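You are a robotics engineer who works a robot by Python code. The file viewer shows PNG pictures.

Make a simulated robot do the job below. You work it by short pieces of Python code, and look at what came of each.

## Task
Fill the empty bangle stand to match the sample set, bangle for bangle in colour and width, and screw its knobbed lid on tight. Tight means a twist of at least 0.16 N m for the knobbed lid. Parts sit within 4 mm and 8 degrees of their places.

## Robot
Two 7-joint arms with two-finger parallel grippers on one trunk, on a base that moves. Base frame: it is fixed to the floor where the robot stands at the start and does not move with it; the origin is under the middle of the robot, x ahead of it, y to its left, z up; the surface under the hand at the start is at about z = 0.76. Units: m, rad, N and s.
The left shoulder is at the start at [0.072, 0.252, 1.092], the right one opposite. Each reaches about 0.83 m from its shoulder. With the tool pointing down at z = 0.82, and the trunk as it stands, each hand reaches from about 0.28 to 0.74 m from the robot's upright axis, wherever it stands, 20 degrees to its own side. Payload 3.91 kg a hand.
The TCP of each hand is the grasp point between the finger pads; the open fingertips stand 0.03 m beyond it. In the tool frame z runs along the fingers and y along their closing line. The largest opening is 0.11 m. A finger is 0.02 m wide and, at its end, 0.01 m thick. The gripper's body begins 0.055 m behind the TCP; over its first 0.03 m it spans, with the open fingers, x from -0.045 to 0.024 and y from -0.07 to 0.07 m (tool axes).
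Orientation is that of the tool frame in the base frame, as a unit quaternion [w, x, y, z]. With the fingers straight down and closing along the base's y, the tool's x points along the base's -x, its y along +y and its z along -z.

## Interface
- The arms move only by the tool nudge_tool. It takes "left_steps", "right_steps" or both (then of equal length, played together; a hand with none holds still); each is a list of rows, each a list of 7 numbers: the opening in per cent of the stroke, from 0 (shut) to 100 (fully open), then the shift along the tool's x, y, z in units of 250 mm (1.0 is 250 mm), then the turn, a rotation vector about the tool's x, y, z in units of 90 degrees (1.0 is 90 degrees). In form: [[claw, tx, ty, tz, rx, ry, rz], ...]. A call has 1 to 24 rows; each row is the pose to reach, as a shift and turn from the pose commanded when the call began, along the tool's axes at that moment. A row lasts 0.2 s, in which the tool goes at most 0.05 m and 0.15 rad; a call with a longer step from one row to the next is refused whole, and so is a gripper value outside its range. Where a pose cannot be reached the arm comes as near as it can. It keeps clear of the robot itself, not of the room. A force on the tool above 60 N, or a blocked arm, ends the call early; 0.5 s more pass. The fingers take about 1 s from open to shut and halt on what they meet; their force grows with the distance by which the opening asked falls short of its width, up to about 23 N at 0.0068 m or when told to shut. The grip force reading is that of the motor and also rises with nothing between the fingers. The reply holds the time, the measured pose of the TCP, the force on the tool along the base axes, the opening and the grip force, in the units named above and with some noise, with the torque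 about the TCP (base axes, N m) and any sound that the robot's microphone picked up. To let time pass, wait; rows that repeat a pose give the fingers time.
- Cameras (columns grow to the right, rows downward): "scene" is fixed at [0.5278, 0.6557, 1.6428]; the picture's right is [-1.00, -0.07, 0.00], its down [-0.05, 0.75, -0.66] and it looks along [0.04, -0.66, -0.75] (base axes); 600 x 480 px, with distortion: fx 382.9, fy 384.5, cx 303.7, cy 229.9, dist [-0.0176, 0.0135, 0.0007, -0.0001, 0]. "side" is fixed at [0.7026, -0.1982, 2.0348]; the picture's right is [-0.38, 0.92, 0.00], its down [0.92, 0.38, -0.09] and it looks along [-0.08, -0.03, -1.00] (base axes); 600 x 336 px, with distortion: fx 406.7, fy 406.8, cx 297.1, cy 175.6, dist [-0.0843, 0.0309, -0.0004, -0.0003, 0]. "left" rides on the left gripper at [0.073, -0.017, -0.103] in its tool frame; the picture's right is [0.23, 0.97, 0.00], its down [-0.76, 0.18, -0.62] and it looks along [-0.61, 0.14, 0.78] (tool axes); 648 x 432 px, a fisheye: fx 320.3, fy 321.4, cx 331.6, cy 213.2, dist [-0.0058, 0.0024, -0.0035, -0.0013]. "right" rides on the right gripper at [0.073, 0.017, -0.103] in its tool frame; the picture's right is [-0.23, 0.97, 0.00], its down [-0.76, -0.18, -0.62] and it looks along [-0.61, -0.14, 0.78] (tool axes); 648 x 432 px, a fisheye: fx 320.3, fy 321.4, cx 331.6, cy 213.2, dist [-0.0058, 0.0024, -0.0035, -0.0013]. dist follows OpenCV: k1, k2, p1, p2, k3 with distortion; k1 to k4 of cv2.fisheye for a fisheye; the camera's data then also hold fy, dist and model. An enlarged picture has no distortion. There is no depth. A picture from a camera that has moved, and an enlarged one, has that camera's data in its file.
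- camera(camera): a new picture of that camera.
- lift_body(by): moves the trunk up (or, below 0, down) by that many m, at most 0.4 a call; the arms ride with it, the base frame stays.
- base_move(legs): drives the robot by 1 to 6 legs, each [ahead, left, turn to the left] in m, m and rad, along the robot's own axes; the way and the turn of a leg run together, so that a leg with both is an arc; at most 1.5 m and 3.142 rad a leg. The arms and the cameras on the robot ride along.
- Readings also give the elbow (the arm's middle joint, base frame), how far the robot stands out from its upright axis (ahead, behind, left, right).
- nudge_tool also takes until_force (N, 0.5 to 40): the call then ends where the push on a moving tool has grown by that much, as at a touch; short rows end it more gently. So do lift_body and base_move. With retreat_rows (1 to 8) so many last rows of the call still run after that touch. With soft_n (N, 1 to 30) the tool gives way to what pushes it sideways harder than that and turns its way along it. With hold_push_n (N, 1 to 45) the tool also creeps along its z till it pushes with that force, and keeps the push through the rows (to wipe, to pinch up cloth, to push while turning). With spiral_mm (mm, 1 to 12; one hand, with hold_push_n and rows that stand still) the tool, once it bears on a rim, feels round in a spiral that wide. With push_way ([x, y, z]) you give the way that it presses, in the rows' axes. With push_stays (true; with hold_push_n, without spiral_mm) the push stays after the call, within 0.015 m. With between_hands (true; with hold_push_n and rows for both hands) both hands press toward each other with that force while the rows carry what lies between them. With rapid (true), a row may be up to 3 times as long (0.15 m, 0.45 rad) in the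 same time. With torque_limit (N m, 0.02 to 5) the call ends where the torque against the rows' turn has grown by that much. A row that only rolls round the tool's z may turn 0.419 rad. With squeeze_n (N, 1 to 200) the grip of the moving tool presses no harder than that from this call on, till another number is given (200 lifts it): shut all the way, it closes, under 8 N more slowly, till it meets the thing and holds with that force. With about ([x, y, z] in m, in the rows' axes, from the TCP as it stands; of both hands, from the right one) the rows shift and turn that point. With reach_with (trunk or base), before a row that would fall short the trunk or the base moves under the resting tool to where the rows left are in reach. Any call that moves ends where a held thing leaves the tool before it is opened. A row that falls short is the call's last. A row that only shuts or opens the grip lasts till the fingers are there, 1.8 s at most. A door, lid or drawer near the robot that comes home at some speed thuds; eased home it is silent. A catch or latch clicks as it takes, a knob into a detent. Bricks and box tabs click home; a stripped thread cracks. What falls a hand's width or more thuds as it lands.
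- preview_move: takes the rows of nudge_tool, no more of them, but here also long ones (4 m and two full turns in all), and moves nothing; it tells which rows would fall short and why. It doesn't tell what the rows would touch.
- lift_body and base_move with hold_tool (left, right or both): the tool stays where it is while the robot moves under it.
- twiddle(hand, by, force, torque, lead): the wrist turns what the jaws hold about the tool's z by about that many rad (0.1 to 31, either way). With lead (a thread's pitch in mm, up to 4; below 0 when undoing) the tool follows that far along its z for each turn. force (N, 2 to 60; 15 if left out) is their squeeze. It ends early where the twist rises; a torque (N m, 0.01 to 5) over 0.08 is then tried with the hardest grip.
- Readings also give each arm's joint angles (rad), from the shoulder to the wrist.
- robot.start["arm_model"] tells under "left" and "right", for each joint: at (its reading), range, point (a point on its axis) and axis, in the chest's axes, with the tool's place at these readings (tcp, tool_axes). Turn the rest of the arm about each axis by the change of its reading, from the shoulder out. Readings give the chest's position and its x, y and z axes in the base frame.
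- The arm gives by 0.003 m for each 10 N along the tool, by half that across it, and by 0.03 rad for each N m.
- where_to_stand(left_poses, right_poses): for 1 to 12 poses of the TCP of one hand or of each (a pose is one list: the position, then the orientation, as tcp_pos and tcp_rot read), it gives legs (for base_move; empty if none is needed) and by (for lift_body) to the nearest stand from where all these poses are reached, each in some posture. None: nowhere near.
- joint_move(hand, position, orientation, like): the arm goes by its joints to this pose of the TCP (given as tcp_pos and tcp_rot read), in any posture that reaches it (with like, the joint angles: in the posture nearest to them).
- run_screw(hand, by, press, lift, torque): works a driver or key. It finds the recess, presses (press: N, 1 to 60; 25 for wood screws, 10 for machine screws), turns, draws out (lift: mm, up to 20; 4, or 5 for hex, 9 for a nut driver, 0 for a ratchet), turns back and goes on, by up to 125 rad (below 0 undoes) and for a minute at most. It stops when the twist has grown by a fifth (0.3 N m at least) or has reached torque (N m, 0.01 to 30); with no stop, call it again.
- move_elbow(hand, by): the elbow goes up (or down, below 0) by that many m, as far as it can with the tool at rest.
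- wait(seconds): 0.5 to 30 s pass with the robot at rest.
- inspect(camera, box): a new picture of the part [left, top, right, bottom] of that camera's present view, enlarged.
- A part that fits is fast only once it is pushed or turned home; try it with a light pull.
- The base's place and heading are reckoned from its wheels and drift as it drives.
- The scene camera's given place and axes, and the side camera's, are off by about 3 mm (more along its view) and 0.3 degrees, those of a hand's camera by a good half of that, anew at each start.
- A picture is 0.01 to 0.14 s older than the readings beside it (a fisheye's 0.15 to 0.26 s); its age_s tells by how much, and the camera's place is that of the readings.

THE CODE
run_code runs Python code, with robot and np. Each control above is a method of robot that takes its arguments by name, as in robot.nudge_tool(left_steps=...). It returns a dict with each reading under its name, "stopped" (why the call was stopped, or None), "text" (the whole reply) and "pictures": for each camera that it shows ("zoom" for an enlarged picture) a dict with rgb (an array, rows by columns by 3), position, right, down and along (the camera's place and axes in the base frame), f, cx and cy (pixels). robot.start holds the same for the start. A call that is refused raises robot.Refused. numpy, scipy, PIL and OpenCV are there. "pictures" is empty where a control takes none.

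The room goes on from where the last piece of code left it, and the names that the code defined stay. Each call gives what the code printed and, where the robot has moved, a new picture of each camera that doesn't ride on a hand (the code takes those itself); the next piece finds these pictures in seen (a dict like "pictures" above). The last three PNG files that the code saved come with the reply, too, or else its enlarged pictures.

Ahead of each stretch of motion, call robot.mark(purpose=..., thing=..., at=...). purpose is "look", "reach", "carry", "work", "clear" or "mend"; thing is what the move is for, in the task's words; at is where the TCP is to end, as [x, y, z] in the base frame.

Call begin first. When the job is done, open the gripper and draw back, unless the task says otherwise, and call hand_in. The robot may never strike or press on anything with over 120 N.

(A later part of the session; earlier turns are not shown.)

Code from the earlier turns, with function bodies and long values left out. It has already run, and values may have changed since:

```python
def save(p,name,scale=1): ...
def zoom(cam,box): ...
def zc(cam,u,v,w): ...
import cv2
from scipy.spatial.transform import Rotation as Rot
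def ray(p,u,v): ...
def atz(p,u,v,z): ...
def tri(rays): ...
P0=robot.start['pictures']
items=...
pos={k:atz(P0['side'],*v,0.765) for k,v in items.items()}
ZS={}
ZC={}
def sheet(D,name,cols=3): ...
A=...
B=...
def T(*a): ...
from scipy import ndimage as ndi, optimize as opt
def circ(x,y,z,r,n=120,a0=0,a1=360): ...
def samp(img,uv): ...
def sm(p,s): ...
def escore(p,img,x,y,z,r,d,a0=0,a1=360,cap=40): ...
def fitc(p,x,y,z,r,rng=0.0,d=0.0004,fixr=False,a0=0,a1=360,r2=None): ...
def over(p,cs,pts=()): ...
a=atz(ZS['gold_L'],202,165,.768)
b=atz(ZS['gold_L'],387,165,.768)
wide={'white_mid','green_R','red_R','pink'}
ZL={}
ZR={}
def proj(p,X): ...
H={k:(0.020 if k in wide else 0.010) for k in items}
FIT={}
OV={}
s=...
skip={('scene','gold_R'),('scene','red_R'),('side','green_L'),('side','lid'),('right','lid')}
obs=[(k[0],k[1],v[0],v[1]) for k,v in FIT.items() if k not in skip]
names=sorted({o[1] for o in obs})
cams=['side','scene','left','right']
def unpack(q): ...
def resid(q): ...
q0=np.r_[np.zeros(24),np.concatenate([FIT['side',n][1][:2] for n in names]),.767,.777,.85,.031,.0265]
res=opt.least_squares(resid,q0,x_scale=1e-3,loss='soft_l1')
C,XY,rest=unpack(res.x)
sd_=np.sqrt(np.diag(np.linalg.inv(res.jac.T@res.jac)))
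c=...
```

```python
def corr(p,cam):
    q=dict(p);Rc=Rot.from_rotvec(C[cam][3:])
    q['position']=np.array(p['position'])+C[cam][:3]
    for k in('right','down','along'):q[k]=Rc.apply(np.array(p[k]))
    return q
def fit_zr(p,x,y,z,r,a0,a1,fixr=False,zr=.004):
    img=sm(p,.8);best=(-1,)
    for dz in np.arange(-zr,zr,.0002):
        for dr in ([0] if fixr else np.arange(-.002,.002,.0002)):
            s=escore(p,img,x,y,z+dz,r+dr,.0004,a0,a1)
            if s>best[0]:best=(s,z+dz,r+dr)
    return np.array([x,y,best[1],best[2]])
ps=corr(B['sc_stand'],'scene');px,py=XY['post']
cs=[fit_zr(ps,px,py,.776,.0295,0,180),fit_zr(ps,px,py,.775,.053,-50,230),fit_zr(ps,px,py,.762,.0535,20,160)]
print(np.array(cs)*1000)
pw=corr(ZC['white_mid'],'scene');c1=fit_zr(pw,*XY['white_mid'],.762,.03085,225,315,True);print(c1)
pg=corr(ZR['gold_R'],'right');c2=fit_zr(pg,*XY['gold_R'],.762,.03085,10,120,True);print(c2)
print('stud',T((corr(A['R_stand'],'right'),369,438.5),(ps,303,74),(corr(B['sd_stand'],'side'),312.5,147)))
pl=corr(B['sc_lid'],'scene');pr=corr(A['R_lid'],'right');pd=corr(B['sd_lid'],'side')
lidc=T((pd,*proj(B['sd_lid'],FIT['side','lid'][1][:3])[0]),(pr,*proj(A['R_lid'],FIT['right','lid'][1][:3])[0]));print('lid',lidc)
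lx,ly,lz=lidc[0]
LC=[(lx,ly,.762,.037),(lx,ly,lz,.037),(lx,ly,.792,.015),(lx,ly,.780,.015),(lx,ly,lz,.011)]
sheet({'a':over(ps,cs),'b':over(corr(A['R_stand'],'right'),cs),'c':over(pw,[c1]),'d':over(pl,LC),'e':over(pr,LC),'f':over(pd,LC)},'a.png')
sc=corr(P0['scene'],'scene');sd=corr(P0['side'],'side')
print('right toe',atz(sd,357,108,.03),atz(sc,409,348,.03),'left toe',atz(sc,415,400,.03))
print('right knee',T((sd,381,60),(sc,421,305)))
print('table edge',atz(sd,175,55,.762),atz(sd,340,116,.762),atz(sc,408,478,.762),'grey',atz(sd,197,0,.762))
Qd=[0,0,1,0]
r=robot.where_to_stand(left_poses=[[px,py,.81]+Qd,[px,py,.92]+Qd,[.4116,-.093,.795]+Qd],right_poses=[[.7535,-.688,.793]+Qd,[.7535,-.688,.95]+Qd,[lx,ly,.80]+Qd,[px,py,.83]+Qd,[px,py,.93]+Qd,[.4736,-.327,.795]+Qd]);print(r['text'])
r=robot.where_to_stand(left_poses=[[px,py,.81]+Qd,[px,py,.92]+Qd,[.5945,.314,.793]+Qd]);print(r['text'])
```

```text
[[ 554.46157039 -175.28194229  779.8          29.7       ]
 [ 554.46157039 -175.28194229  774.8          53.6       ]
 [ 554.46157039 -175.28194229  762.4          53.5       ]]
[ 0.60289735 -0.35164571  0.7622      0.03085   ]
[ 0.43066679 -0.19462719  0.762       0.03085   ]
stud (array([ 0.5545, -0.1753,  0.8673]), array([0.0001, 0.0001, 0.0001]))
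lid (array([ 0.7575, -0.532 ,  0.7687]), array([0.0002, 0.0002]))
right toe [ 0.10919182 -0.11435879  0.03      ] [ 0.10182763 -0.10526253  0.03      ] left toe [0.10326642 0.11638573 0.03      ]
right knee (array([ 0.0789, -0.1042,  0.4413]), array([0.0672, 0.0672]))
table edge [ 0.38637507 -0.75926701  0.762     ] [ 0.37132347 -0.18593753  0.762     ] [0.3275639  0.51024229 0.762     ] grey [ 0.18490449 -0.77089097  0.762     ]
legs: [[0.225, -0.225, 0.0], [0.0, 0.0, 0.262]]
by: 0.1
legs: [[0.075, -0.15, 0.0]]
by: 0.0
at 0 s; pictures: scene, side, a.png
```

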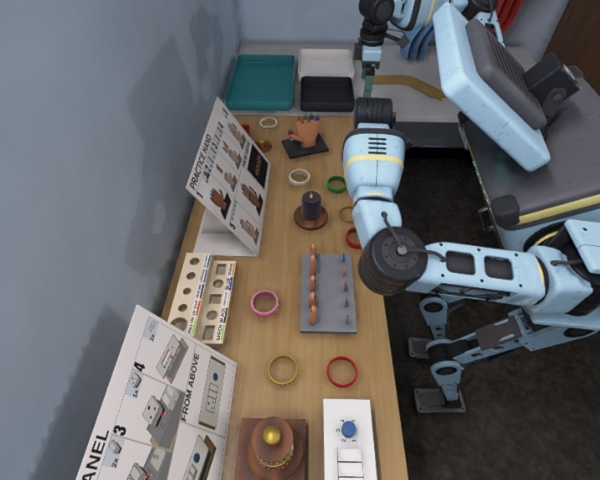

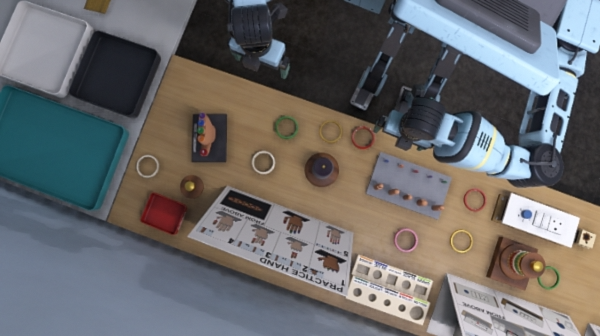

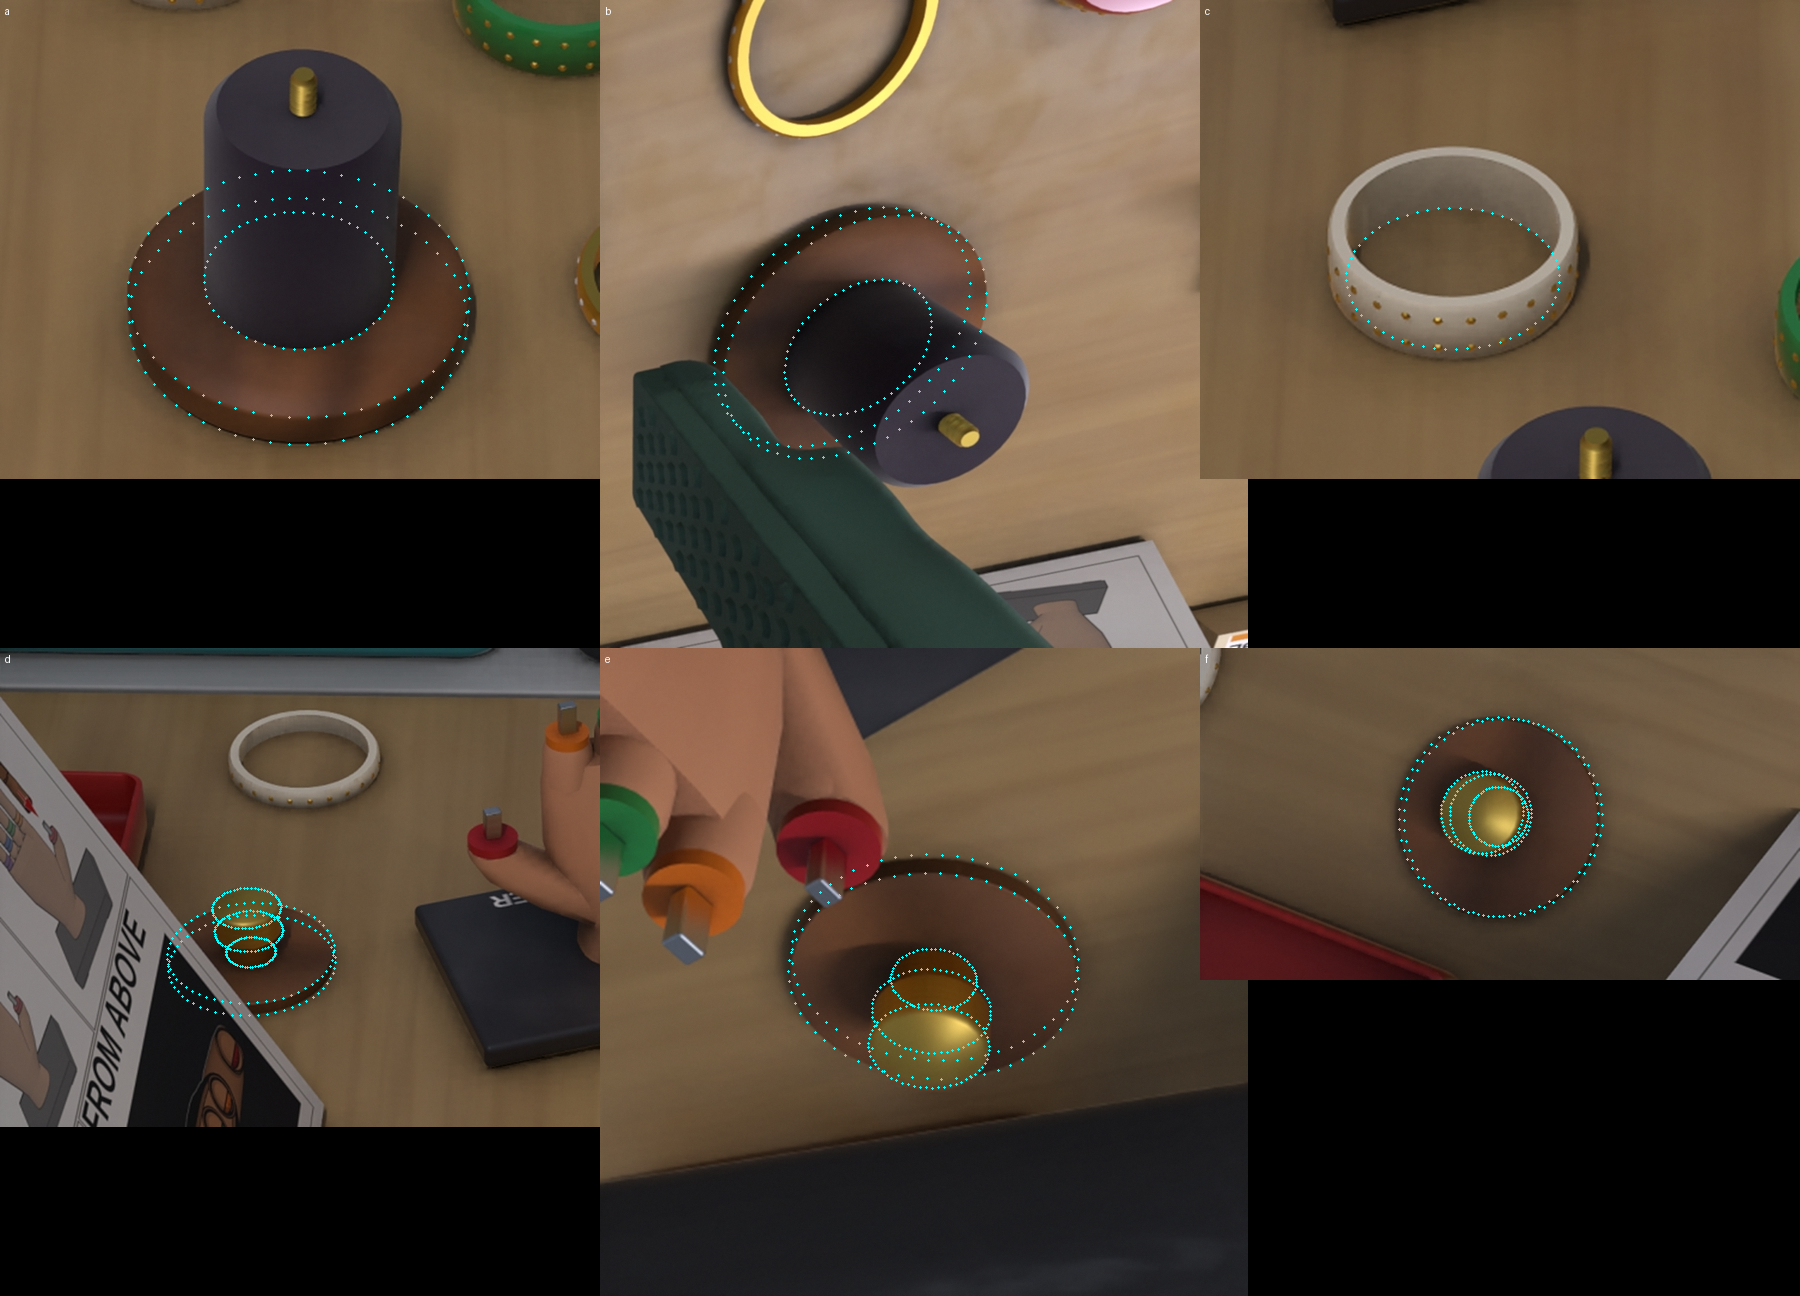

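```python
def aty(p,u,v,y):
    o,d=ray(p,u,v); return o+d*(y-o[1])/d[1]
print('Lknee front',aty(sc,429,375,.115),'Rknee front',aty(sc,419,310,-.115),'hip',aty(sc,560,330,.115))
AM=robot.start['arm_model']
def fk(h,q,full=False):
    m=AM[h];Rr=np.eye(3);t=np.zeros(3);pts=[];axs=[]
    for i in range(7):
        a=np.array(m['axis'][i]);a=a/np.linalg.norm(a);p=np.array(m['point'][i])
        pts.append(Rr@p+t);axs.append(Rr@a)
        Ri=Rot.from_rotvec(a*(q[i]-m['at'][i])).as_matrix()
        t=Rr@(p-Ri@p)+t;Rr=Rr@Ri
    P=Rr@np.array(m['tcp'])+t;Rt=Rr@np.array(m['tool_axes']).T
    return (P,Rt,np.array(pts),np.array(axs)) if full else (P,Rt)
cp0=np.array(robot.start['chest position']);cR0=np.array(robot.start['chest axes']).T
for h in('left','right'):
    P,Rt=fk(h,robot.start[h+'_joint angles']);print(cp0+cR0@P,(cR0@Rt).round(3))
def ik(h,P,Rt,q0,cp,cR,it=60,mid=0.05):
    Pc=cR.T@(np.array(P)-cp);Rc=cR.T@Rt;q=np.array(q0,float);lim=np.array(AM[h]['range']);c=lim.mean(1);w=(lim[:,1]-lim[:,0])/2
    for i in range(it):
        p,r,pts,axs=fk(h,q,True)
        e=np.r_[Pc-p,0.3*Rot.from_matrix(Rc@r.T).as_rotvec()]
        J=np.r_[np.cross(axs,p-pts).T,0.3*axs.T]
        Ji=J.T@np.linalg.inv(J@J.T+1e-4*np.eye(6))
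        dq=Ji@e+((np.eye(7)-Ji@J)@(-mid*((q-c)/w)**5) if i<it-8 else 0)
        q=np.clip(q+dq*min(1,.3/max(1e-9,abs(dq).max())),lim[:,0]+.02,lim[:,1]-.02)
    p,r,pts,axs=fk(h,q,True)
    return q,np.linalg.norm(e),cp+cR@pts[3],np.min(np.minimum(q-lim[:,0],lim[:,1]-q))
RD=np.diag([-1.,1,-1])
def Rz(d):return Rot.from_euler('z',d,degrees=True).as_matrix()
def Ry(d):return Rot.from_euler('y',d,degrees=True).as_matrix()
def down(yaw):return Rz(yaw)@RD
poses={'left':[('post_hi',[px,py,.92],-30),('post_lo',[px,py,.815],-30),('red',[.4116,-.093,.795],-30),('gold',[.4307,-.1946,.793],-30)],
'right':[('white',[.7535,-.688,.793],0),('white_hi',[.7535,-.688,.95],0),('lid',[lx,ly,.805],0),('post',[px,py,.84],40),('post_hi',[px,py,.92],40),('green',[.4736,-.327,.795],20)]}
for bx,by,bh in[(.12,-.33,0),(.15,-.30,0),(.17,-.30,0),(.15,-.35,0)]:
    cp=Rz(bh)@cp0+[bx,by,0];cR=Rz(bh)@cR0;print('stand',bx,by,bh)
    for h in poses:
        q=robot.start[h+'_joint angles']
        for n,P,yw in poses[h]:
            q,e,el,mg=ik(h,P,down(yw),q,cp,cR);print('  ',h,n,q.round(2),round(e,4),el.round(2),round(mg,2))
```

```text
Lknee front [0.11139316 0.115      0.29185756] Rknee front [ 0.1274642  -0.115       0.34203347] hip [-0.15901368  0.115       0.66622686]
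[ 0.43220461 -0.02818881  1.03304207] [[-1.    -0.002  0.001]
 [-0.002  1.     0.001]
 [-0.001  0.001 -1.   ]]
[ 0.41131947 -0.41144865  1.10627142] [[-1.    -0.     0.002]
 [-0.     1.     0.001]
 [-0.002  0.001 -1.   ]]
stand 0.12 -0.33 0
   left post_hi [ 2.12  0.72 -1.53  2.09 -1.54  1.61 -2.3 ] 0.0 [0.46 0.12 1.1 ] 0.4
   left post_lo [ 1.98  0.7  -1.71  2.05 -1.75  1.42 -2.3 ] 0.0 [0.46 0.12 1.06] 0.46
   left red [ 1.83  1.11 -1.76  2.49 -2.01  1.44 -2.17] 0.029 [0.36 0.21 1.04] 0.02
   left gold [ 1.88  0.68 -1.78  2.41 -1.95  1.47 -1.9 ] 0.0 [0.46 0.11 1.02] 0.1
   right white [-0.93  2.52  0.93  1.07  1.95 -1.12  0.34] 0.0 [ 0.48 -0.76  1.11] 0.04
   right white_hi [-0.69  2.47  1.05  1.13  1.95 -1.43  0.36] 0.0 [ 0.46 -0.77  1.17] 0.1
   right lid [-1.1   2.55  1.35  1.16  1.62 -1.33  0.7 ] 0.0916 [ 0.48 -0.74  1.07] 0.02
   right post [-1.13  2.55  1.51  1.78  1.45 -1.53  1.17] 0.3757 [ 0.48 -0.74  1.06] 0.02
   right post_hi [-0.95  2.55  1.53  1.77  1.65 -1.51  1.14] 0.3586 [ 0.48 -0.74  1.12] 0.02
   right green [-1.13  2.55  1.37  2.1   1.32 -1.43  1.53] 0.173 [ 0.48 -0.74  1.06] 0.02
stand 0.15 -0.3 0
   left post_hi [ 2.13  0.65 -1.54  2.16 -1.53  1.6  -2.15] 0.0 [0.51 0.13 1.1 ] 0.35
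   left post_lo [ 1.99  0.63 -1.73  2.12 -1.77  1.43 -2.15] 0.0 [0.51 0.13 1.06] 0.39
   left red [ 1.83  0.99 -1.83  2.49 -2.07  1.48 -1.98] 0.0656 [0.42 0.22 1.03] 0.02
   left gold [ 1.89  0.54 -1.82  2.44 -1.97  1.48 -1.73] 0.0 [0.51 0.1  1.02] 0.07
   right white [-0.85  2.42  0.83  1.22  1.96 -1.06  0.35] 0.0 [ 0.49 -0.75  1.12] 0.15
   right white_hi [-0.6   2.36  0.95  1.28  1.96 -1.39  0.36] 0.0 [ 0.46 -0.77  1.18] 0.21
   right lid [-0.99  2.55  1.18  1.32  1.71 -1.23  0.73] 0.024 [ 0.51 -0.72  1.09] 0.02
   right post [-1.13  2.55  1.5   1.88  1.44 -1.53  1.21] 0.3313 [ 0.51 -0.71  1.06] 0.02
   right post_hi [-0.95  2.55  1.53  1.87  1.65 -1.5   1.18] 0.3146 [ 0.51 -0.71  1.12] 0.02
   right green [-1.13  2.55  1.34  2.22  1.29 -1.43  1.59] 0.1348 [ 0.51 -0.71  1.06] 0.02
stand 0.17 -0.3 0
   left post_hi [ 2.13  0.66 -1.54  2.23 -1.52  1.59 -2.09] 0.0 [0.52 0.13 1.1 ] 0.29
   left post_lo [ 1.99  0.64 -1.74  2.19 -1.79  1.43 -2.09] 0.0 [0.53 0.13 1.05] 0.32
   left red [ 1.81  1.01 -1.85  2.49 -2.12  1.5  -1.93] 0.0944 [0.43 0.22 1.03] 0.02
   left gold [ 1.88  0.52 -1.84  2.49 -1.99  1.5  -1.65] 0.0 [0.54 0.09 1.02] 0.02
   right white [-0.8   2.38  0.78  1.34  1.93 -1.03  0.4 ] 0.0 [ 0.5  -0.77  1.13] 0.19
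   right white_hi [-0.54  2.31  0.9   1.39  1.95 -1.37  0.4 ] 0.0 [ 0.46 -0.78  1.19] 0.26
   right lid [-0.93  2.55  1.09  1.43  1.74 -1.17  0.79] 0.0075 [ 0.53 -0.72  1.11] 0.02
   right post [-1.13  2.55  1.5   1.93  1.44 -1.54  1.27] 0.3298 [ 0.53 -0.71  1.06] 0.02
   right post_hi [-0.94  2.55  1.53  1.92  1.65 -1.49  1.25] 0.3126 [ 0.53 -0.71  1.12] 0.02
   right green [-1.13  2.55  1.33  2.28  1.27 -1.44  1.66] 0.1401 [ 0.53 -0.71  1.06] 0.02
stand 0.15 -0.35 0
   left post_hi [ 2.1   0.81 -1.51  2.21 -1.53  1.62 -2.26] 0.0 [0.47 0.12 1.09] 0.3
   left post_lo [ 1.96  0.79 -1.7   2.17 -1.79  1.44 -2.26] 0.0 [0.47 0.12 1.05] 0.34
   left red [ 1.75  1.24 -1.75  2.49 -2.07  1.44 -2.21] 0.0744 [0.35 0.21 1.04] 0.02
   left gold [ 1.82  0.76 -1.78  2.49 -2.01  1.51 -1.87] 0.0126 [0.47 0.11 1.01] 0.02
   right white [-0.86  2.47  0.87  1.29  1.91 -1.07  0.48] 0.0 [ 0.5  -0.79  1.12] 0.09
   right white_hi [-0.62  2.41  1.01  1.34  1.94 -1.39  0.48] 0.0 [ 0.47 -0.8   1.19] 0.16
   right lid [-1.08  2.55  1.33  1.31  1.61 -1.31  0.83] 0.07 [ 0.51 -0.76  1.07] 0.02
   right post [-1.13  2.55  1.51  1.84  1.44 -1.55  1.29] 0.3976 [ 0.51 -0.76  1.06] 0.02
   right post_hi [-0.95  2.55  1.54  1.83  1.64 -1.5   1.26] 0.3788 [ 0.51 -0.76  1.12] 0.02
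   right green [-1.13  2.55  1.37  2.17  1.3  -1.45  1.67] 0.2052 [ 0.51 -0.76  1.06] 0.02
at 0 s; pictures: none, as the robot has not moved
```

```python
from scipy.interpolate import BSpline
ST=dict(robot.start)
def q2R(q):return Rot.from_quat([q[1],q[2],q[3],q[0]]).as_matrix()
def R2q(R):
    x,y,z,w=Rot.from_matrix(R).as_quat();return [float(w),float(x),float(y),float(z)]
def pose(h):return np.array(ST[h+'_tcp_pos'],float),q2R(ST[h+'_tcp_rot'])
CLAW={'left':100.,'right':100.}
def rows_of(h,wps,ref=None):
    P,R=ref or pose(h)
    return [[float(c)]+[float(v) for v in R.T@(np.array(p)-P)/.25]+[float(v) for v in Rot.from_matrix(R.T@r).as_rotvec()/(np.pi/2)] for p,r,c in wps]
def path(h,vias,R1=None,claw=None,vmax=.042,acc=.014,n=None,rot=(0,.85),cl=(0,.7),start=None,wmax=.13):
    P,R=start or pose(h);R1=R if R1 is None else R1;c0=CLAW[h];c1=c0 if claw is None else claw
    cp=np.array([P]+[np.array(v,float) for v in vias]);k=min(2,len(cp)-1)
    kn=np.r_[np.zeros(k),np.linspace(0,1,len(cp)-k+1),np.ones(k)]
    X=BSpline(kn,cp,k)(np.linspace(0,1,600));s=np.r_[0,np.cumsum(np.linalg.norm(np.diff(X,axis=0),axis=1))];L=s[-1]
    rv=Rot.from_matrix(R.T@R1).as_rotvec()
    def mk(n):
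        ra=max(1,min(3,n/2));t=np.arange(n)+.5;v=np.minimum(1,np.minimum(t,n-t)/ra);u=np.cumsum(v)/v.sum();out=[]
        for x in u:
            p=np.array([np.interp(x*L,s,X[:,j]) for j in range(3)])
            a=np.clip((x-rot[0])/(rot[1]-rot[0]),0,1);b=np.clip((x-cl[0])/(cl[1]-cl[0]),0,1)
            out.append((p,R@Rot.from_rotvec(rv*a).as_matrix(),c0+(c1-c0)*b))
        return out
    if n:return mk(n)
    for n in range(1,80):
        w=mk(n);a=[(P,R,0)]+w
        if all(np.linalg.norm(a[i+1][0]-a[i][0])<=vmax and Rot.from_matrix(a[i][1].T@a[i+1][1]).magnitude()<=wmax for i in range(n)):return w
def upd(r,show=True):
    ST.update({k:v for k,v in r.items() if k not in('pictures',)})
    if show:print(r['text'])
    return r
def go(left=None,right=None,show=True,**kw):
    a={}
    n=max(len(w) for w in(left,right) if w)
    for h,w in(('left',left),('right',right)):
        if w:
            w=w+[w[-1]]*(n-len(w));a[h+'_steps']=rows_of(h,w)
    r=robot.nudge_tool(**a,**kw)
    for h,w in(('left',left),('right',right)):
        if w:CLAW[h]=w[-1][2]
    return upd(r,show)
def prev(left=None,right=None):
    a={h+'_steps':rows_of(h,w) for h,w in(('left',left),('right',right)) if w}
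    print(robot.preview_move(**a)['text']);print('--')
prev(left=[([.5945,.3143,.9],down(0),90),([.5945,.3143,.793],down(0),90),([.5945,.3143,.93],down(0),90)])
b=np.array([.10,-.33,0])
V=lambda *a:np.array(a,float)
prev(left=[(V(px,py,.92)-b,down(-30),90),(V(px,py,.815)-b,down(-30),90),(V(px,py,.92)-b,down(-30),90),(V(.4116,-.093,.9)-b,down(-30),90),(V(.4116,-.093,.795)-b,down(-30),90),(V(.4307,-.1946,.9)-b,down(-30),90),(V(.4307,-.1946,.793)-b,down(-30),90)])
prev(right=[(V(.7535,-.688,.97)-b,down(0),90),(V(.7535,-.688,.793)-b,down(0),90),(V(.7535,-.688,.97)-b,down(0),90),(V(.6,-.4,.97)-b,down(20),90),(V(.4736,-.327,.795)-b,down(30),90)])
prev(right=[(V(.4307,-.25,.9),down(0),90),(V(.4307,-.1946,.793),down(0),90),(V(.4307,-.1946,.9),down(0),90),(V(px,py,.92),down(0),90),(V(px,py,.815),down(0),90)])
```

```text
every row is in reach
--
left hand would fall short: row 4, 5 (row 4: joint 4 at its end (1 is at the shoulder); short by 0.017 m and 0.0 rad; another posture of the arm reaches the last pose; with reach_with the robot looks for a place from which the rows are in reach)
--
right hand would fall short: row 4, 5 (row 4: joint 2 at its end (1 is at the shoulder); short by 0.11 m and 0.122 rad; another posture of the arm reaches the last pose; with reach_with the robot looks for a place from which the rows are in reach)
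--
every row is in reach
--
at 0 s; pictures: scene, side
```

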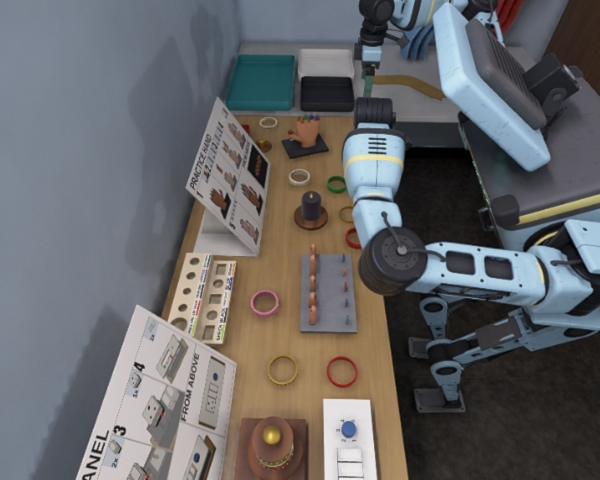

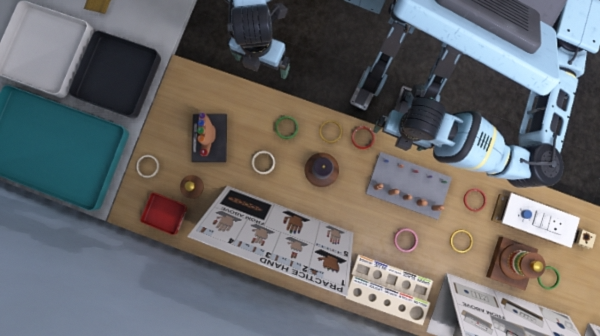

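```python
b=np.array([.13,-.31,0])
for yw in(0,30):
    seq=[(V(.4307,-.1946,.86),down(yw),90),(V(.4307,-.1946,.793),down(yw),90),(V(.4307,-.1946,.91),down(yw),90),(V(px,py,.91),down(yw),90),(V(px,py,.815),down(yw),90),(V(px,py,.91),down(yw),90),(V(.4116,-.093,.88),down(yw),90),(V(.4116,-.093,.8),down(yw),90),(V(.4116,-.093,.91),down(yw),90),(V(px,py,.91),down(yw),90),
    (V(.7535,-.688,.95)-b,down(0),90),(V(.7535,-.688,.793)-b,down(0),90),(V(.72,-.66,.97)-b,down(0),90),(V(px,py,.93)-b,down(30),90),(V(px,py,.83)-b,down(30),90),(V(.4736,-.327,.795)-b,down(30),90)]
    prev(right=seq)
    for nm,q in(('cur',robot.start['right_joint angles']),('reg',[2.1,1.,-1.5,1.9,1.6,-1.6,.3])):
        for P,R_,_ in seq:
            q,e,el,mg=ik('right',P,R_,q,cp0,cR0);print('  ',nm,P.round(2),q.round(2),round(e,3),el.round(2),round(mg,2))
```

```text
right hand would fall short: row 7, 8, 9, 10, 14, 15, 16 (row 7: the arm would meet the other arm; short by 0.071 m and 0.0 rad; another posture of the arm reaches the last pose; with reach_with the robot looks for a place from which the rows are in reach)
--
   cur [ 0.43 -0.19  0.86] [-0.6   2.44  0.91  2.13  1.68 -1.09  1.28] 0.0 [ 0.32 -0.45  1.19] 0.13
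   cur [ 0.43 -0.19  0.79] [-0.79  2.46  0.9   2.07  1.5  -1.03  1.34] 0.0 [ 0.34 -0.44  1.14] 0.11
   cur [ 0.43 -0.19  0.91] [-0.56  2.39  1.02  2.13  1.77 -1.22  1.25] 0.0 [ 0.31 -0.46  1.2 ] 0.18
   cur [ 0.55 -0.18  0.91] [-0.78  2.55  1.22  1.61  1.78 -1.36  0.97] 0.011 [ 0.36 -0.41  1.16] 0.02
   cur [ 0.55 -0.18  0.82] [-0.97  2.55  1.2   1.57  1.63 -1.24  1.  ] 0.022 [ 0.36 -0.42  1.1 ] 0.02
   cur [ 0.55 -0.18  0.91] [-0.79  2.55  1.23  1.61  1.78 -1.37  0.98] 0.011 [ 0.36 -0.41  1.16] 0.02
   cur [ 0.41 -0.09  0.88] [-0.89  2.55  1.33  2.09  1.61 -1.37  1.54] 0.032 [ 0.36 -0.41  1.13] 0.02
   cur [ 0.41 -0.09  0.8 ] [-1.08  2.55  1.29  2.04  1.4  -1.32  1.56] 0.041 [ 0.36 -0.41  1.07] 0.02
   cur [ 0.41 -0.09  0.91] [-0.82  2.55  1.35  2.09  1.69 -1.39  1.53] 0.029 [ 0.36 -0.41  1.15] 0.02
   cur [ 0.55 -0.18  0.91] [-0.79  2.55  1.23  1.61  1.78 -1.37  0.98] 0.01 [ 0.36 -0.41  1.16] 0.02
   cur [ 0.62 -0.38  0.95] [-0.7   2.4   1.09  1.17  1.9  -1.45  0.35] 0.0 [ 0.33 -0.46  1.17] 0.16
   cur [ 0.62 -0.38  0.79] [-0.94  2.46  0.97  1.11  1.91 -1.14  0.33] 0.0 [ 0.35 -0.44  1.1 ] 0.11
   cur [ 0.59 -0.35  0.97] [-0.57  2.36  1.    1.39  1.94 -1.43  0.48] 0.0 [ 0.31 -0.47  1.19] 0.2
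   cur [0.42 0.13 0.93] [-0.92  2.55  1.53  1.81  1.68 -1.5   1.31] 0.329 [ 0.36 -0.41  1.13] 0.02
   cur [0.42 0.13 0.83] [-1.13  2.55  1.49  1.81  1.43 -1.52  1.34] 0.349 [ 0.36 -0.41  1.06] 0.02
   cur [ 0.34 -0.02  0.8 ] [-1.13  2.55  1.36  2.15  1.31 -1.43  1.36] 0.146 [ 0.36 -0.41  1.06] 0.02
   reg [ 0.43 -0.19  0.86] [ 2.01  0.84 -1.6   2.13  1.47 -1.52  1.28] 0.0 [ 0.32 -0.48  1.07] 0.39
   reg [ 0.43 -0.19  0.79] [ 1.86  0.83 -1.64  2.07  1.31 -1.44  1.27] 0.0 [ 0.31 -0.48  1.03] 0.44
   reg [ 0.43 -0.19  0.91] [ 2.11  0.85 -1.56  2.13  1.59 -1.58  1.29] 0.0 [ 0.32 -0.48  1.1 ] 0.38
   reg [ 0.55 -0.18  0.91] [ 2.13  0.61 -1.59  1.61  1.59 -1.57  1.  ] 0.0 [ 0.36 -0.42  1.1 ] 0.44
   reg [ 0.55 -0.18  0.82] [ 1.95  0.59 -1.62  1.57  1.45 -1.44  0.99] 0.0 [ 0.36 -0.41  1.05] 0.56
   reg [ 0.55 -0.18  0.91] [ 2.12  0.61 -1.58  1.61  1.59 -1.58  1.  ] 0.0 [ 0.36 -0.42  1.1 ] 0.43
   reg [ 0.41 -0.09  0.88] [ 2.1   0.55 -1.64  2.09  1.54 -1.51  1.54] 0.0 [ 0.37 -0.4   1.09] 0.43
   reg [ 0.41 -0.09  0.8 ] [ 1.94  0.53 -1.71  2.04  1.34 -1.44  1.53] 0.0 [ 0.37 -0.4   1.04] 0.48
   reg [ 0.41 -0.09  0.91] [ 2.16  0.55 -1.61  2.09  1.61 -1.54  1.54] 0.0 [ 0.37 -0.4   1.11] 0.42
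   reg [ 0.55 -0.18  0.91] [ 2.14  0.61 -1.6   1.61  1.6  -1.56  1.  ] 0.0 [ 0.36 -0.42  1.1 ] 0.45
   reg [ 0.62 -0.38  0.95] [ 2.19  0.79 -1.57  1.17  1.6  -1.65  0.39] 0.0 [ 0.33 -0.47  1.11] 0.35
   reg [ 0.62 -0.38  0.79] [ 1.89  0.76 -1.54  1.11  1.48 -1.4   0.36] 0.0 [ 0.33 -0.46  1.04] 0.6
   reg [ 0.59 -0.35  0.97] [ 2.21  0.85 -1.53  1.39  1.62 -1.7   0.54] 0.0 [ 0.31 -0.48  1.12] 0.3
   reg [0.42 0.13 0.93] [ 2.19 -0.15 -1.58  1.43  1.66 -1.56  1.05] 0.0 [ 0.4  -0.17  1.12] 0.25
   reg [0.42 0.13 0.83] [ 2.   -0.16 -1.68  1.41  1.49 -1.46  1.05] 0.0 [ 0.4  -0.17  1.06] 0.25
   reg [ 0.34 -0.02  0.8 ] [ 1.95  0.29 -1.78  2.09  1.32 -1.43  1.32] 0.0 [ 0.4  -0.32  1.04] 0.42
right hand would fall short: row 7, 8, 9, 10, 14, 15, 16 (row 7: the arm would meet the other arm; short by 0.071 m and 0.0 rad; another posture of the arm reaches the last pose; with reach_with the robot looks for a place from which the rows are in reach)
--
   cur [ 0.43 -0.19  0.86] [-0.61  2.43  0.91  2.13  1.67 -1.1   0.76] 0.0 [ 0.32 -0.45  1.19] 0.13
   cur [ 0.43 -0.19  0.79] [-0.79  2.46  0.9   2.07  1.5  -1.03  0.82] 0.0 [ 0.34 -0.44  1.14] 0.11
   cur [ 0.43 -0.19  0.91] [-0.56  2.39  1.02  2.13  1.77 -1.22  0.72] 0.0 [ 0.31 -0.46  1.2 ] 0.18
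   cur [ 0.55 -0.18  0.91] [-0.78  2.55  1.22  1.61  1.78 -1.36  0.45] 0.011 [ 0.36 -0.41  1.16] 0.02
   cur [ 0.55 -0.18  0.82] [-0.97  2.55  1.2   1.57  1.63 -1.24  0.47] 0.022 [ 0.36 -0.42  1.1 ] 0.02
   cur [ 0.55 -0.18  0.91] [-0.79  2.55  1.23  1.61  1.78 -1.37  0.45] 0.011 [ 0.36 -0.41  1.16] 0.02
   cur [ 0.41 -0.09  0.88] [-0.89  2.55  1.33  2.09  1.61 -1.37  1.02] 0.032 [ 0.36 -0.41  1.13] 0.02
   cur [ 0.41 -0.09  0.8 ] [-1.08  2.55  1.29  2.04  1.4  -1.32  1.03] 0.041 [ 0.36 -0.41  1.07] 0.02
   cur [ 0.41 -0.09  0.91] [-0.82  2.55  1.36  2.09  1.69 -1.39  1.01] 0.029 [ 0.36 -0.41  1.15] 0.02
   cur [ 0.55 -0.18  0.91] [-0.79  2.55  1.23  1.61  1.78 -1.37  0.45] 0.01 [ 0.36 -0.41  1.16] 0.02
   cur [ 0.62 -0.38  0.95] [-0.69  2.4   1.08  1.17  1.91 -1.45  0.35] 0.0 [ 0.33 -0.46  1.17] 0.16
   cur [ 0.62 -0.38  0.79] [-0.93  2.46  0.96  1.11  1.91 -1.13  0.33] 0.0 [ 0.35 -0.44  1.1 ] 0.11
   cur [ 0.59 -0.35  0.97] [-0.57  2.36  1.    1.39  1.94 -1.43  0.48] 0.0 [ 0.31 -0.47  1.19] 0.2
   cur [0.42 0.13 0.93] [-0.92  2.55  1.53  1.81  1.68 -1.5   1.31] 0.329 [ 0.36 -0.41  1.13] 0.02
   cur [0.42 0.13 0.83] [-1.13  2.55  1.49  1.81  1.43 -1.52  1.34] 0.349 [ 0.36 -0.41  1.06] 0.02
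   cur [ 0.34 -0.02  0.8 ] [-1.13  2.55  1.36  2.15  1.31 -1.43  1.36] 0.146 [ 0.36 -0.41  1.06] 0.02
   reg [ 0.43 -0.19  0.86] [ 2.01  0.84 -1.6   2.13  1.47 -1.52  0.76] 0.0 [ 0.32 -0.48  1.07] 0.39
   reg [ 0.43 -0.19  0.79] [ 1.87  0.83 -1.64  2.07  1.31 -1.44  0.75] 0.0 [ 0.31 -0.48  1.03] 0.44
   reg [ 0.43 -0.19  0.91] [ 2.11  0.85 -1.56  2.13  1.59 -1.58  0.76] 0.0 [ 0.32 -0.48  1.1 ] 0.38
   reg [ 0.55 -0.18  0.91] [ 2.13  0.61 -1.59  1.61  1.59 -1.57  0.48] 0.0 [ 0.36 -0.42  1.1 ] 0.44
   reg [ 0.55 -0.18  0.82] [ 1.95  0.59 -1.62  1.57  1.45 -1.44  0.46] 0.0 [ 0.36 -0.41  1.05] 0.56
   reg [ 0.55 -0.18  0.91] [ 2.12  0.61 -1.58  1.61  1.59 -1.58  0.48] 0.0 [ 0.36 -0.42  1.1 ] 0.43
   reg [ 0.41 -0.09  0.88] [ 2.1   0.55 -1.64  2.09  1.54 -1.51  1.02] 0.0 [ 0.37 -0.4   1.09] 0.43
   reg [ 0.41 -0.09  0.8 ] [ 1.94  0.53 -1.72  2.04  1.34 -1.43  1.01] 0.0 [ 0.37 -0.39  1.04] 0.48
   reg [ 0.41 -0.09  0.91] [ 2.16  0.55 -1.61  2.09  1.61 -1.54  1.02] 0.0 [ 0.37 -0.4   1.11] 0.42
   reg [ 0.55 -0.18  0.91] [ 2.14  0.61 -1.6   1.61  1.6  -1.56  0.48] 0.0 [ 0.36 -0.42  1.1 ] 0.45
   reg [ 0.62 -0.38  0.95] [ 2.19  0.79 -1.57  1.17  1.6  -1.65  0.39] 0.0 [ 0.33 -0.47  1.11] 0.35
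   reg [ 0.62 -0.38  0.79] [ 1.89  0.76 -1.54  1.11  1.48 -1.4   0.36] 0.0 [ 0.33 -0.46  1.04] 0.61
   reg [ 0.59 -0.35  0.97] [ 2.21  0.85 -1.53  1.39  1.62 -1.7   0.54] 0.0 [ 0.31 -0.48  1.12] 0.3
   reg [0.42 0.13 0.93] [ 2.19 -0.15 -1.58  1.43  1.66 -1.56  1.05] 0.0 [ 0.4  -0.17  1.12] 0.25
   reg [0.42 0.13 0.83] [ 2.   -0.16 -1.68  1.41  1.49 -1.46  1.05] 0.0 [ 0.4  -0.17  1.06] 0.25
   reg [ 0.34 -0.02  0.8 ] [ 1.95  0.29 -1.78  2.09  1.32 -1.43  1.32] 0.0 [ 0.4  -0.32  1.04] 0.42
at 0 s; pictures: scene, side
```

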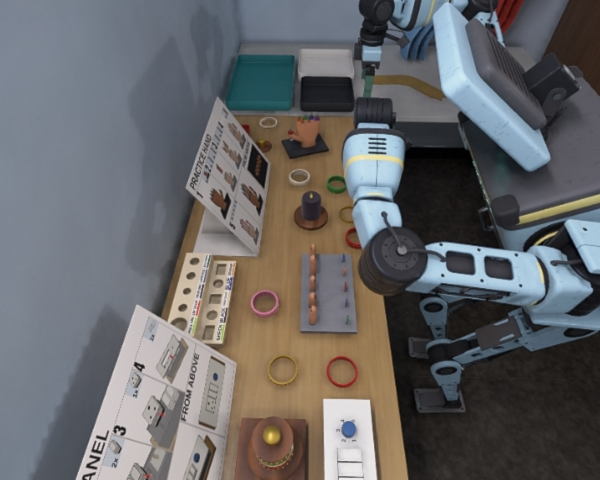

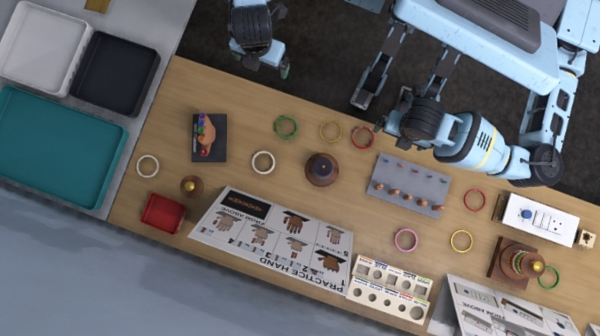

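```python
def holdpose(c,phi,th,d0=.033,ztip=.786):
    R=Rz(phi)@Ry(-th)@RD;tip=np.r_[np.array(c[:2])-d0*Rz(phi)[:2,0],ztip]
    return tip-.03*R[:,2],R
for b in(V(.15,-.25,0),V(.12,-.28,0),V(.10,-.30,0)):
    print(b)
    q=[2.1,1.,-1.5,1.9,1.6,-1.6,.3]
    for P,yw in((V(.7535,-.688,.793),0),(V(lx,ly,.805),0),(V(px,py,.9),30)):
        q,e,el,mg=ik('right',P,down(yw),q,cp0+b,cR0);print('  R',q.round(2),round(e,3),el.round(2),round(mg,2))
    for phi in(-20,-40,-55):
        q,e,el,mg=ik('left',[px,py,.9],down(phi),robot.start['left_joint angles'],cp0+b,cR0)
        P,R_=holdpose([px,py],phi,45)
        q,e,el,mg=ik('left',P,R_,q,cp0+b,cR0);print('  L',phi,q.round(2),round(e,3),el.round(2),round(mg,2))
b=V(.12,-.28,0)
for phi in(-20,-40,-55):
    P,R_=holdpose([px,py],phi,45)
    prev(left=[(V(.45,.35,.95),down(phi),90),(V(px,py,.93)-b,down(phi),90),(V(px,py,.87)-b,down(phi),90),(P-b-.06*R_[:,2],R_,90),(P-b,R_,90)])
qa=np.array(robot.start['right_joint angles'])
for tgt in([.42,-.25,1.0],[.43,-.2,.95]):
  for like in([2.1,1.,-1.5,1.9,1.6,-1.6,.3],[2.1,1.,1.5,1.9,1.6,-1.6,.3]):
    qb,e,el,mg=ik('right',tgt,down(0),like,cp0,cR0);print(qb.round(2),e)
    for t in np.linspace(0,1,7):
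        P,R_=fk('right',qa+(qb-qa)*t);print('   ',(cp0+cR0@P).round(3),(cR0@R_)[:,2].round(2))
```

```text
[ 0.15 -0.25  0.  ]
  R [ 1.86  0.87 -1.5   1.13  1.48 -1.4   0.26] 0.0 [ 0.45 -0.74  1.04] 0.6
  R [ 1.88  0.68 -1.51  1.31  1.43 -1.46  0.63] 0.0 [ 0.49 -0.69  1.03] 0.55
  R [ 2.12  0.04 -1.59  1.71  1.58 -1.55  1.15] 0.0 [ 0.56 -0.48  1.1 ] 0.44
  L -20 [ 2.15  0.39 -2.35  2.49 -2.84  1.51 -1.  ] 0.044 [0.54 0.11 1.09] 0.02
  L -40 [ 1.33  0.94 -1.47  2.49 -2.84  1.15 -2.16] 0.032 [0.38 0.25 0.94] 0.02
  L -55 [ 1.53  1.06 -1.59  2.47 -2.63  0.81 -2.45] 0.0 [0.38 0.28 0.99] 0.05
[ 0.12 -0.28  0.  ]
  R [ 1.87  0.74 -1.5   0.99  1.47 -1.41  0.25] 0.0 [ 0.45 -0.73  1.03] 0.59
  R [ 1.9   0.54 -1.5   1.13  1.43 -1.46  0.59] 0.0 [ 0.49 -0.68  1.03] 0.54
  R [ 2.11 -0.06 -1.58  1.51  1.58 -1.56  1.04] 0.0 [ 0.52 -0.48  1.09] 0.34
  L -20 [ 1.84  0.76 -2.01  2.49 -2.84  1.41 -1.48] 0.053 [0.44 0.18 1.01] 0.02
  L -40 [ 1.45  1.05 -1.52  2.48 -2.79  0.98 -2.18] 0.0 [0.35 0.25 0.98] 0.03
  L -55 [ 1.62  1.13 -1.63  2.38 -2.47  0.67 -2.58] 0.0 [0.34 0.26 1.01] 0.13
[ 0.1 -0.3  0. ]
  R [ 1.88  0.64 -1.49  0.87  1.47 -1.42  0.23] 0.0 [ 0.45 -0.73  1.03] 0.59
  R [ 1.9   0.44 -1.49  0.98  1.42 -1.47  0.55] 0.0 [ 0.48 -0.67  1.03] 0.54
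  R [ 2.1  -0.13 -1.57  1.36  1.57 -1.57  0.96] 0.0 [ 0.5  -0.48  1.09] 0.27
  L -20 [ 1.61  0.9  -1.72  2.49 -2.84  1.33 -1.73] 0.041 [0.37 0.2  0.98] 0.02
  L -40 [ 1.47  1.1  -1.5   2.43 -2.71  0.88 -2.25] 0.0 [0.32 0.24 0.99] 0.08
  L -55 [ 1.69  1.17 -1.68  2.31 -2.35  0.59 -2.69] 0.0 [0.32 0.25 1.03] 0.2
left hand would fall short: row 4, 5 (row 4: joint 4 at its end (1 is at the shoulder); short by 0.042 m and 0.332 rad; the last pose is in reach with the trunk moved by 0.05 m; with reach_with the robot looks for a place from which the rows are in reach)
--
left hand would fall short: row 4, 5 (row 4: joint 4 at its end (1 is at the shoulder); short by 0.035 m and 0.279 rad; another posture of the arm reaches the last pose; with reach_with the robot looks for a place from which the rows are in reach)
--
left hand would fall short: row 1, 2 (row 1: joint 7 at its end (1 is at the shoulder); short by 0.047 m and 0.122 rad; another posture of the arm reaches the last pose; with reach_with the robot looks for a place from which the rows are in reach)
--
[ 2.3   1.   -1.48  2.14  1.8  -1.73  1.16] 1.639844827301003e-16
    [ 0.411 -0.411  1.106] [ 0.  0. -1.]
    [ 0.381 -0.457  1.076] [ 0.03  0.11 -0.99]
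    [ 0.373 -0.456  1.033] [ 0.03  0.23 -0.97]
    [ 0.385 -0.416  0.998] [ 0.    0.32 -0.95]
    [ 0.404 -0.355  0.984] [-0.04  0.32 -0.95]
    [ 0.416 -0.293  0.988] [-0.06  0.21 -0.98]
    [ 0.42 -0.25  1.  ] [ 0. -0. -1.]
[ 2.11  0.98 -1.26  2.14  1.76 -1.84  1.19] 3.162869755218727e-16
    [ 0.411 -0.411  1.106] [ 0.  0. -1.]
    [ 0.381 -0.456  1.077] [ 0.02  0.1  -1.  ]
    [ 0.371 -0.457  1.034] [ 0.01  0.21 -0.98]
    [ 0.381 -0.422  0.999] [-0.02  0.28 -0.96]
    [ 0.399 -0.365  0.984] [-0.06  0.28 -0.96]
    [ 0.414 -0.302  0.986] [-0.06  0.19 -0.98]
    [ 0.42 -0.25  1.  ] [ 0. -0. -1.]
[ 2.21  0.86 -1.54  2.13  1.69 -1.63  1.27] 4.2895149127390685e-16
    [ 0.411 -0.411  1.106] [ 0.  0. -1.]
    [ 0.385 -0.459  1.064] [ 0.03  0.12 -0.99]
    [ 0.382 -0.452  1.008] [ 0.02  0.25 -0.97]
    [ 0.399 -0.4    0.965] [-0.01  0.34 -0.94]
    [ 0.419 -0.324  0.946] [-0.06  0.34 -0.94]
    [ 0.429 -0.249  0.945] [-0.08  0.22 -0.97]
    [ 0.43 -0.2   0.95] [ 0. -0. -1.]
[ 1.99  0.84 -1.28  2.13  1.62 -1.79  1.29] 1.9368255905859394e-16
    [ 0.411 -0.411  1.106] [ 0.  0. -1.]
    [ 0.385 -0.459  1.064] [ 0.01  0.1  -0.99]
    [ 0.378 -0.456  1.009] [-0.01  0.22 -0.98]
    [ 0.392 -0.412  0.965] [-0.04  0.29 -0.96]
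    [ 0.413 -0.341  0.942] [-0.08  0.29 -0.95]
    [ 0.427 -0.264  0.941] [-0.09  0.19 -0.98]
    [ 0.43 -0.2   0.95] [ 0. -0. -1.]
at 0 s; pictures: scene, side
```

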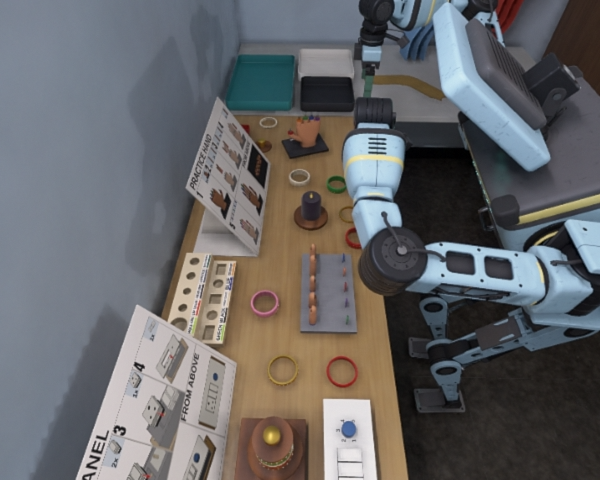

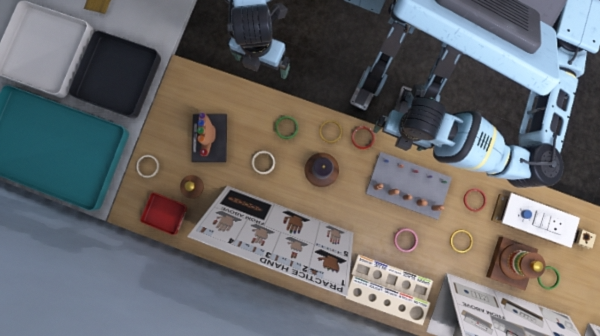

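```python
def rel(w,b,hd):return [(Rz(-hd)@(np.array(p)-b),Rz(-hd)@r,c) for p,r,c in w]
for b,hd in((V(.07,-.27,0),20),(V(.08,-.26,0),17)):
    cp=Rz(hd)@cp0+b;cR=Rz(hd)@cR0;print(b,hd)
    q=[2.1,1.,-1.5,1.9,1.6,-1.6,.3]
    for P,yw in((V(.7535,-.688,.793),0),(V(lx,ly,.805),0),(V(px,py,.9),30),(V(.4736,-.327,.8),30)):
        q,e,el,mg=ik('right',P,down(yw),q,cp,cR);print('  R',q.round(2),round(e,3),el.round(2),round(mg,2))
    for phi in(0,-20,-35):
        q,e,el,mg=ik('left',[px,py,.9],down(phi),robot.start['left_joint angles'],cp,cR);print('  Lp',phi,q.round(2),round(e,3),el.round(2),round(mg,2))
        P,R_=holdpose([px,py],phi,45)
        q,e,el,mg=ik('left',P,R_,q,cp,cR);print('  L',phi,q.round(2),round(e,3),el.round(2),round(mg,2))
        prev(left=[(V(.5945,.314,.93),down(0),90)]+rel([(V(px,py,.93),down(0),90),(V(px,py,.87),down(0),90),(V(px,py,.92),down(0),90),(P-.08*R_[:,2],R_,90),(P,R_,90)],b,hd))
```

```text
[ 0.07 -0.27  0.  ] 20
  R [ 1.79  1.23 -1.48  1.09  1.57 -1.35  0.21] 0.0 [ 0.45 -0.72  1.05] 0.66
  R [ 1.82  1.06 -1.44  1.31  1.47 -1.42  0.6 ] 0.0 [ 0.49 -0.68  1.04] 0.58
  R [ 2.09  0.45 -1.56  1.78  1.56 -1.58  1.16] 0.0 [ 0.56 -0.48  1.09] 0.43
  R [ 1.86  0.89 -1.68  2.33  1.25 -1.46  1.29] 0.0 [ 0.52 -0.63  1.03] 0.19
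  Lp 0 [ 2.13 -0.01 -1.61  1.39 -1.54  1.54 -2.09] 0.0 [0.38 0.08 1.1 ] 0.4
  L 0 [ 2.04  0.09 -2.01  2.04 -2.64  1.38 -1.25] 0.0 [0.36 0.11 1.06] 0.22
every row is in reach
--
  Lp -20 [ 2.13 -0.01 -1.61  1.39 -1.54  1.54 -2.44] 0.0 [0.38 0.08 1.1 ] 0.4
  L -20 [ 1.83  0.37 -1.8   2.09 -2.73  1.13 -1.82] 0.0 [0.31 0.18 1.  ] 0.13
every row is in reach
--
  Lp -35 [ 2.13 -0.01 -1.61  1.39 -1.54  1.54 -2.7 ] 0.0 [0.38 0.08 1.1 ] 0.3
  L -35 [ 1.78  0.49 -1.72  2.05 -2.56  0.87 -2.24] 0.0 [0.28 0.21 0.99] 0.3
every row is in reach
--
[ 0.08 -0.26  0.  ] 17
  R [ 1.8   1.17 -1.48  1.08  1.56 -1.36  0.2 ] 0.0 [ 0.45 -0.72  1.05] 0.65
  R [ 1.83  1.01 -1.45  1.3   1.46 -1.43  0.59] 0.0 [ 0.49 -0.68  1.04] 0.58
  R [ 2.09  0.4  -1.57  1.78  1.56 -1.57  1.15] 0.0 [ 0.56 -0.48  1.09] 0.43
  R [ 1.87  0.85 -1.7   2.33  1.25 -1.46  1.28] 0.0 [ 0.52 -0.63  1.03] 0.19
  Lp 0 [ 2.13  0.06 -1.61  1.49 -1.54  1.53 -2.  ] 0.0 [0.4  0.09 1.1 ] 0.46
  L 0 [ 2.06  0.1  -2.04  2.1  -2.64  1.43 -1.16] 0.0 [0.39 0.11 1.06] 0.23
every row is in reach
--
  Lp -20 [ 2.13  0.06 -1.61  1.49 -1.54  1.53 -2.35] 0.0 [0.4  0.09 1.1 ] 0.46
  L -20 [ 1.83  0.4  -1.83  2.16 -2.76  1.19 -1.74] 0.0 [0.34 0.19 1.  ] 0.1
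every row is in reach
--
  Lp -35 [ 2.13  0.06 -1.61  1.49 -1.54  1.53 -2.61] 0.0 [0.4  0.09 1.1 ] 0.39
  L -35 [ 1.74  0.53 -1.7   2.13 -2.62  0.94 -2.18] 0.0 [0.3  0.22 0.98] 0.24
every row is in reach
--
at 0 s; pictures: scene, side
```

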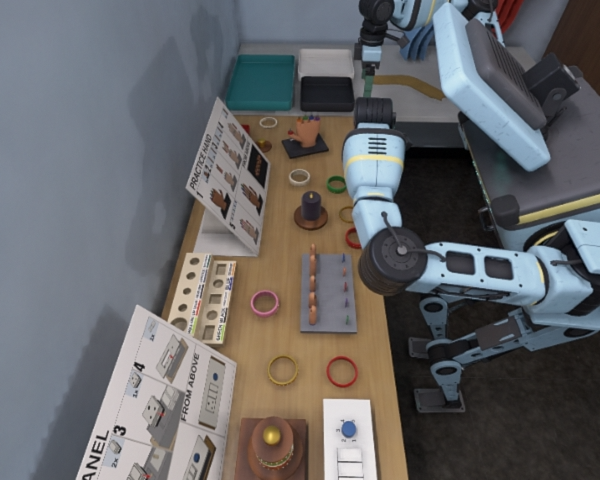

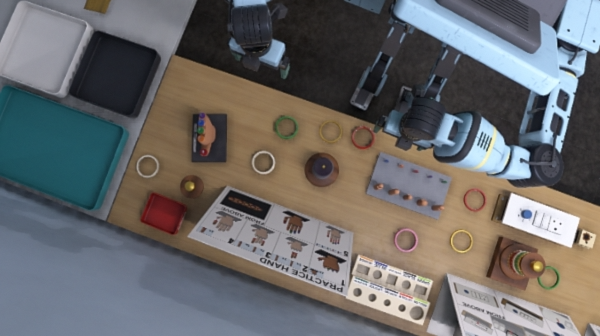

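```python
ZT=.762
g=V(*XY['gold_L'],ZT+.0315)
robot.mark(purpose='reach',thing='narrow gold bangle (left one)',at=g.tolist())
w=path('left',[g+[0,0,.18],g+[0,0,.03]],down(0),claw=86);print(len(w))
r=go(left=w)
pL=robot.camera(camera='left')['pictures']['left'];save(pL,'a.png',2)
print({k:v for k,v in pL.items() if k!='rgb'})
def look(cam,X,w):
    p=robot.camera(camera=cam)['pictures'][cam];u,v=proj(p,X)[0];Hh,W=p['rgb'].shape[:2]
    h=w*({'scene':.8,'side':.56}.get(cam,1))
    u0=np.clip(u-w/2,0,W-w);v0=np.clip(v-h/2,0,Hh-h)
    return zoom(cam,[u0,v0,u0+w,v0+h])
zs=corr(look('scene',g,70),'scene');save(zs,'b.png',2)
```

```text
15
t: 3.5
left_tcp_pos: [0.5941, 0.3148, 0.8209]
left_tcp_rot: [-0.001, 0.001, 1.0, 0.001]
left_ft_force: [0.2, 0.3, -0.2]
left_wrist_torque: [0.0, -0.04, 0.0]
left_finger_gap: 0.096
left_finger_force: 0.0
left_joint angles: [1.93, 0.778, -1.541, 1.382, -1.676, 1.463, -2.534]
left_elbow: [0.3278, 0.4664, 1.048]
right_tcp_pos: [0.411, -0.412, 1.106]
right_tcp_rot: [0.001, 0.0, 1.0, 0.0]
right_ft_force: [-0.1, 0.1, 0.0]
right_wrist_torque: [0.03, 0.0, -0.01]
right_finger_gap: 0.1098
right_finger_force: 0.0
right_joint angles: [0.363, 2.094, 0.447, 1.88, 2.138, -1.628, 0.49]
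right_elbow: [0.1265, -0.5341, 1.2625]
left joints allow a turn about the tool's z of: [0.349, -5.585]
trunk travel left (down, up): [-0.356, 0.159]
robot x, y, heading: [0.0002, -0.0023, 0.002]
stands out: [0.646, 0.305, 0.532, 0.613]
chest position: [0.0558, 0.0006, 1.1016]
chest axes: [[0.8627, 0.0, -0.5057], [0.0, 1.0, 0.0], [0.5057, 0.0, 0.8627]]
{'position': array([0.5213, 0.2972, 0.9244]), 'right': array([-0.2272,  0.9739,  0.002 ]), 'down': array([0.7628, 0.1767, 0.6222]), 'along': array([ 0.6056,  0.1428, -0.7829]), 'f': 320.3, 'cx': 331.6, 'cy': 213.2, 'fy': 321.4, 'dist': array([-0.0058,  0.0024, -0.0035, -0.0013]), 'model': 'fisheye', 'age_s': 0.229}
at 4 s; pictures: scene, side, a.png, b.png
```

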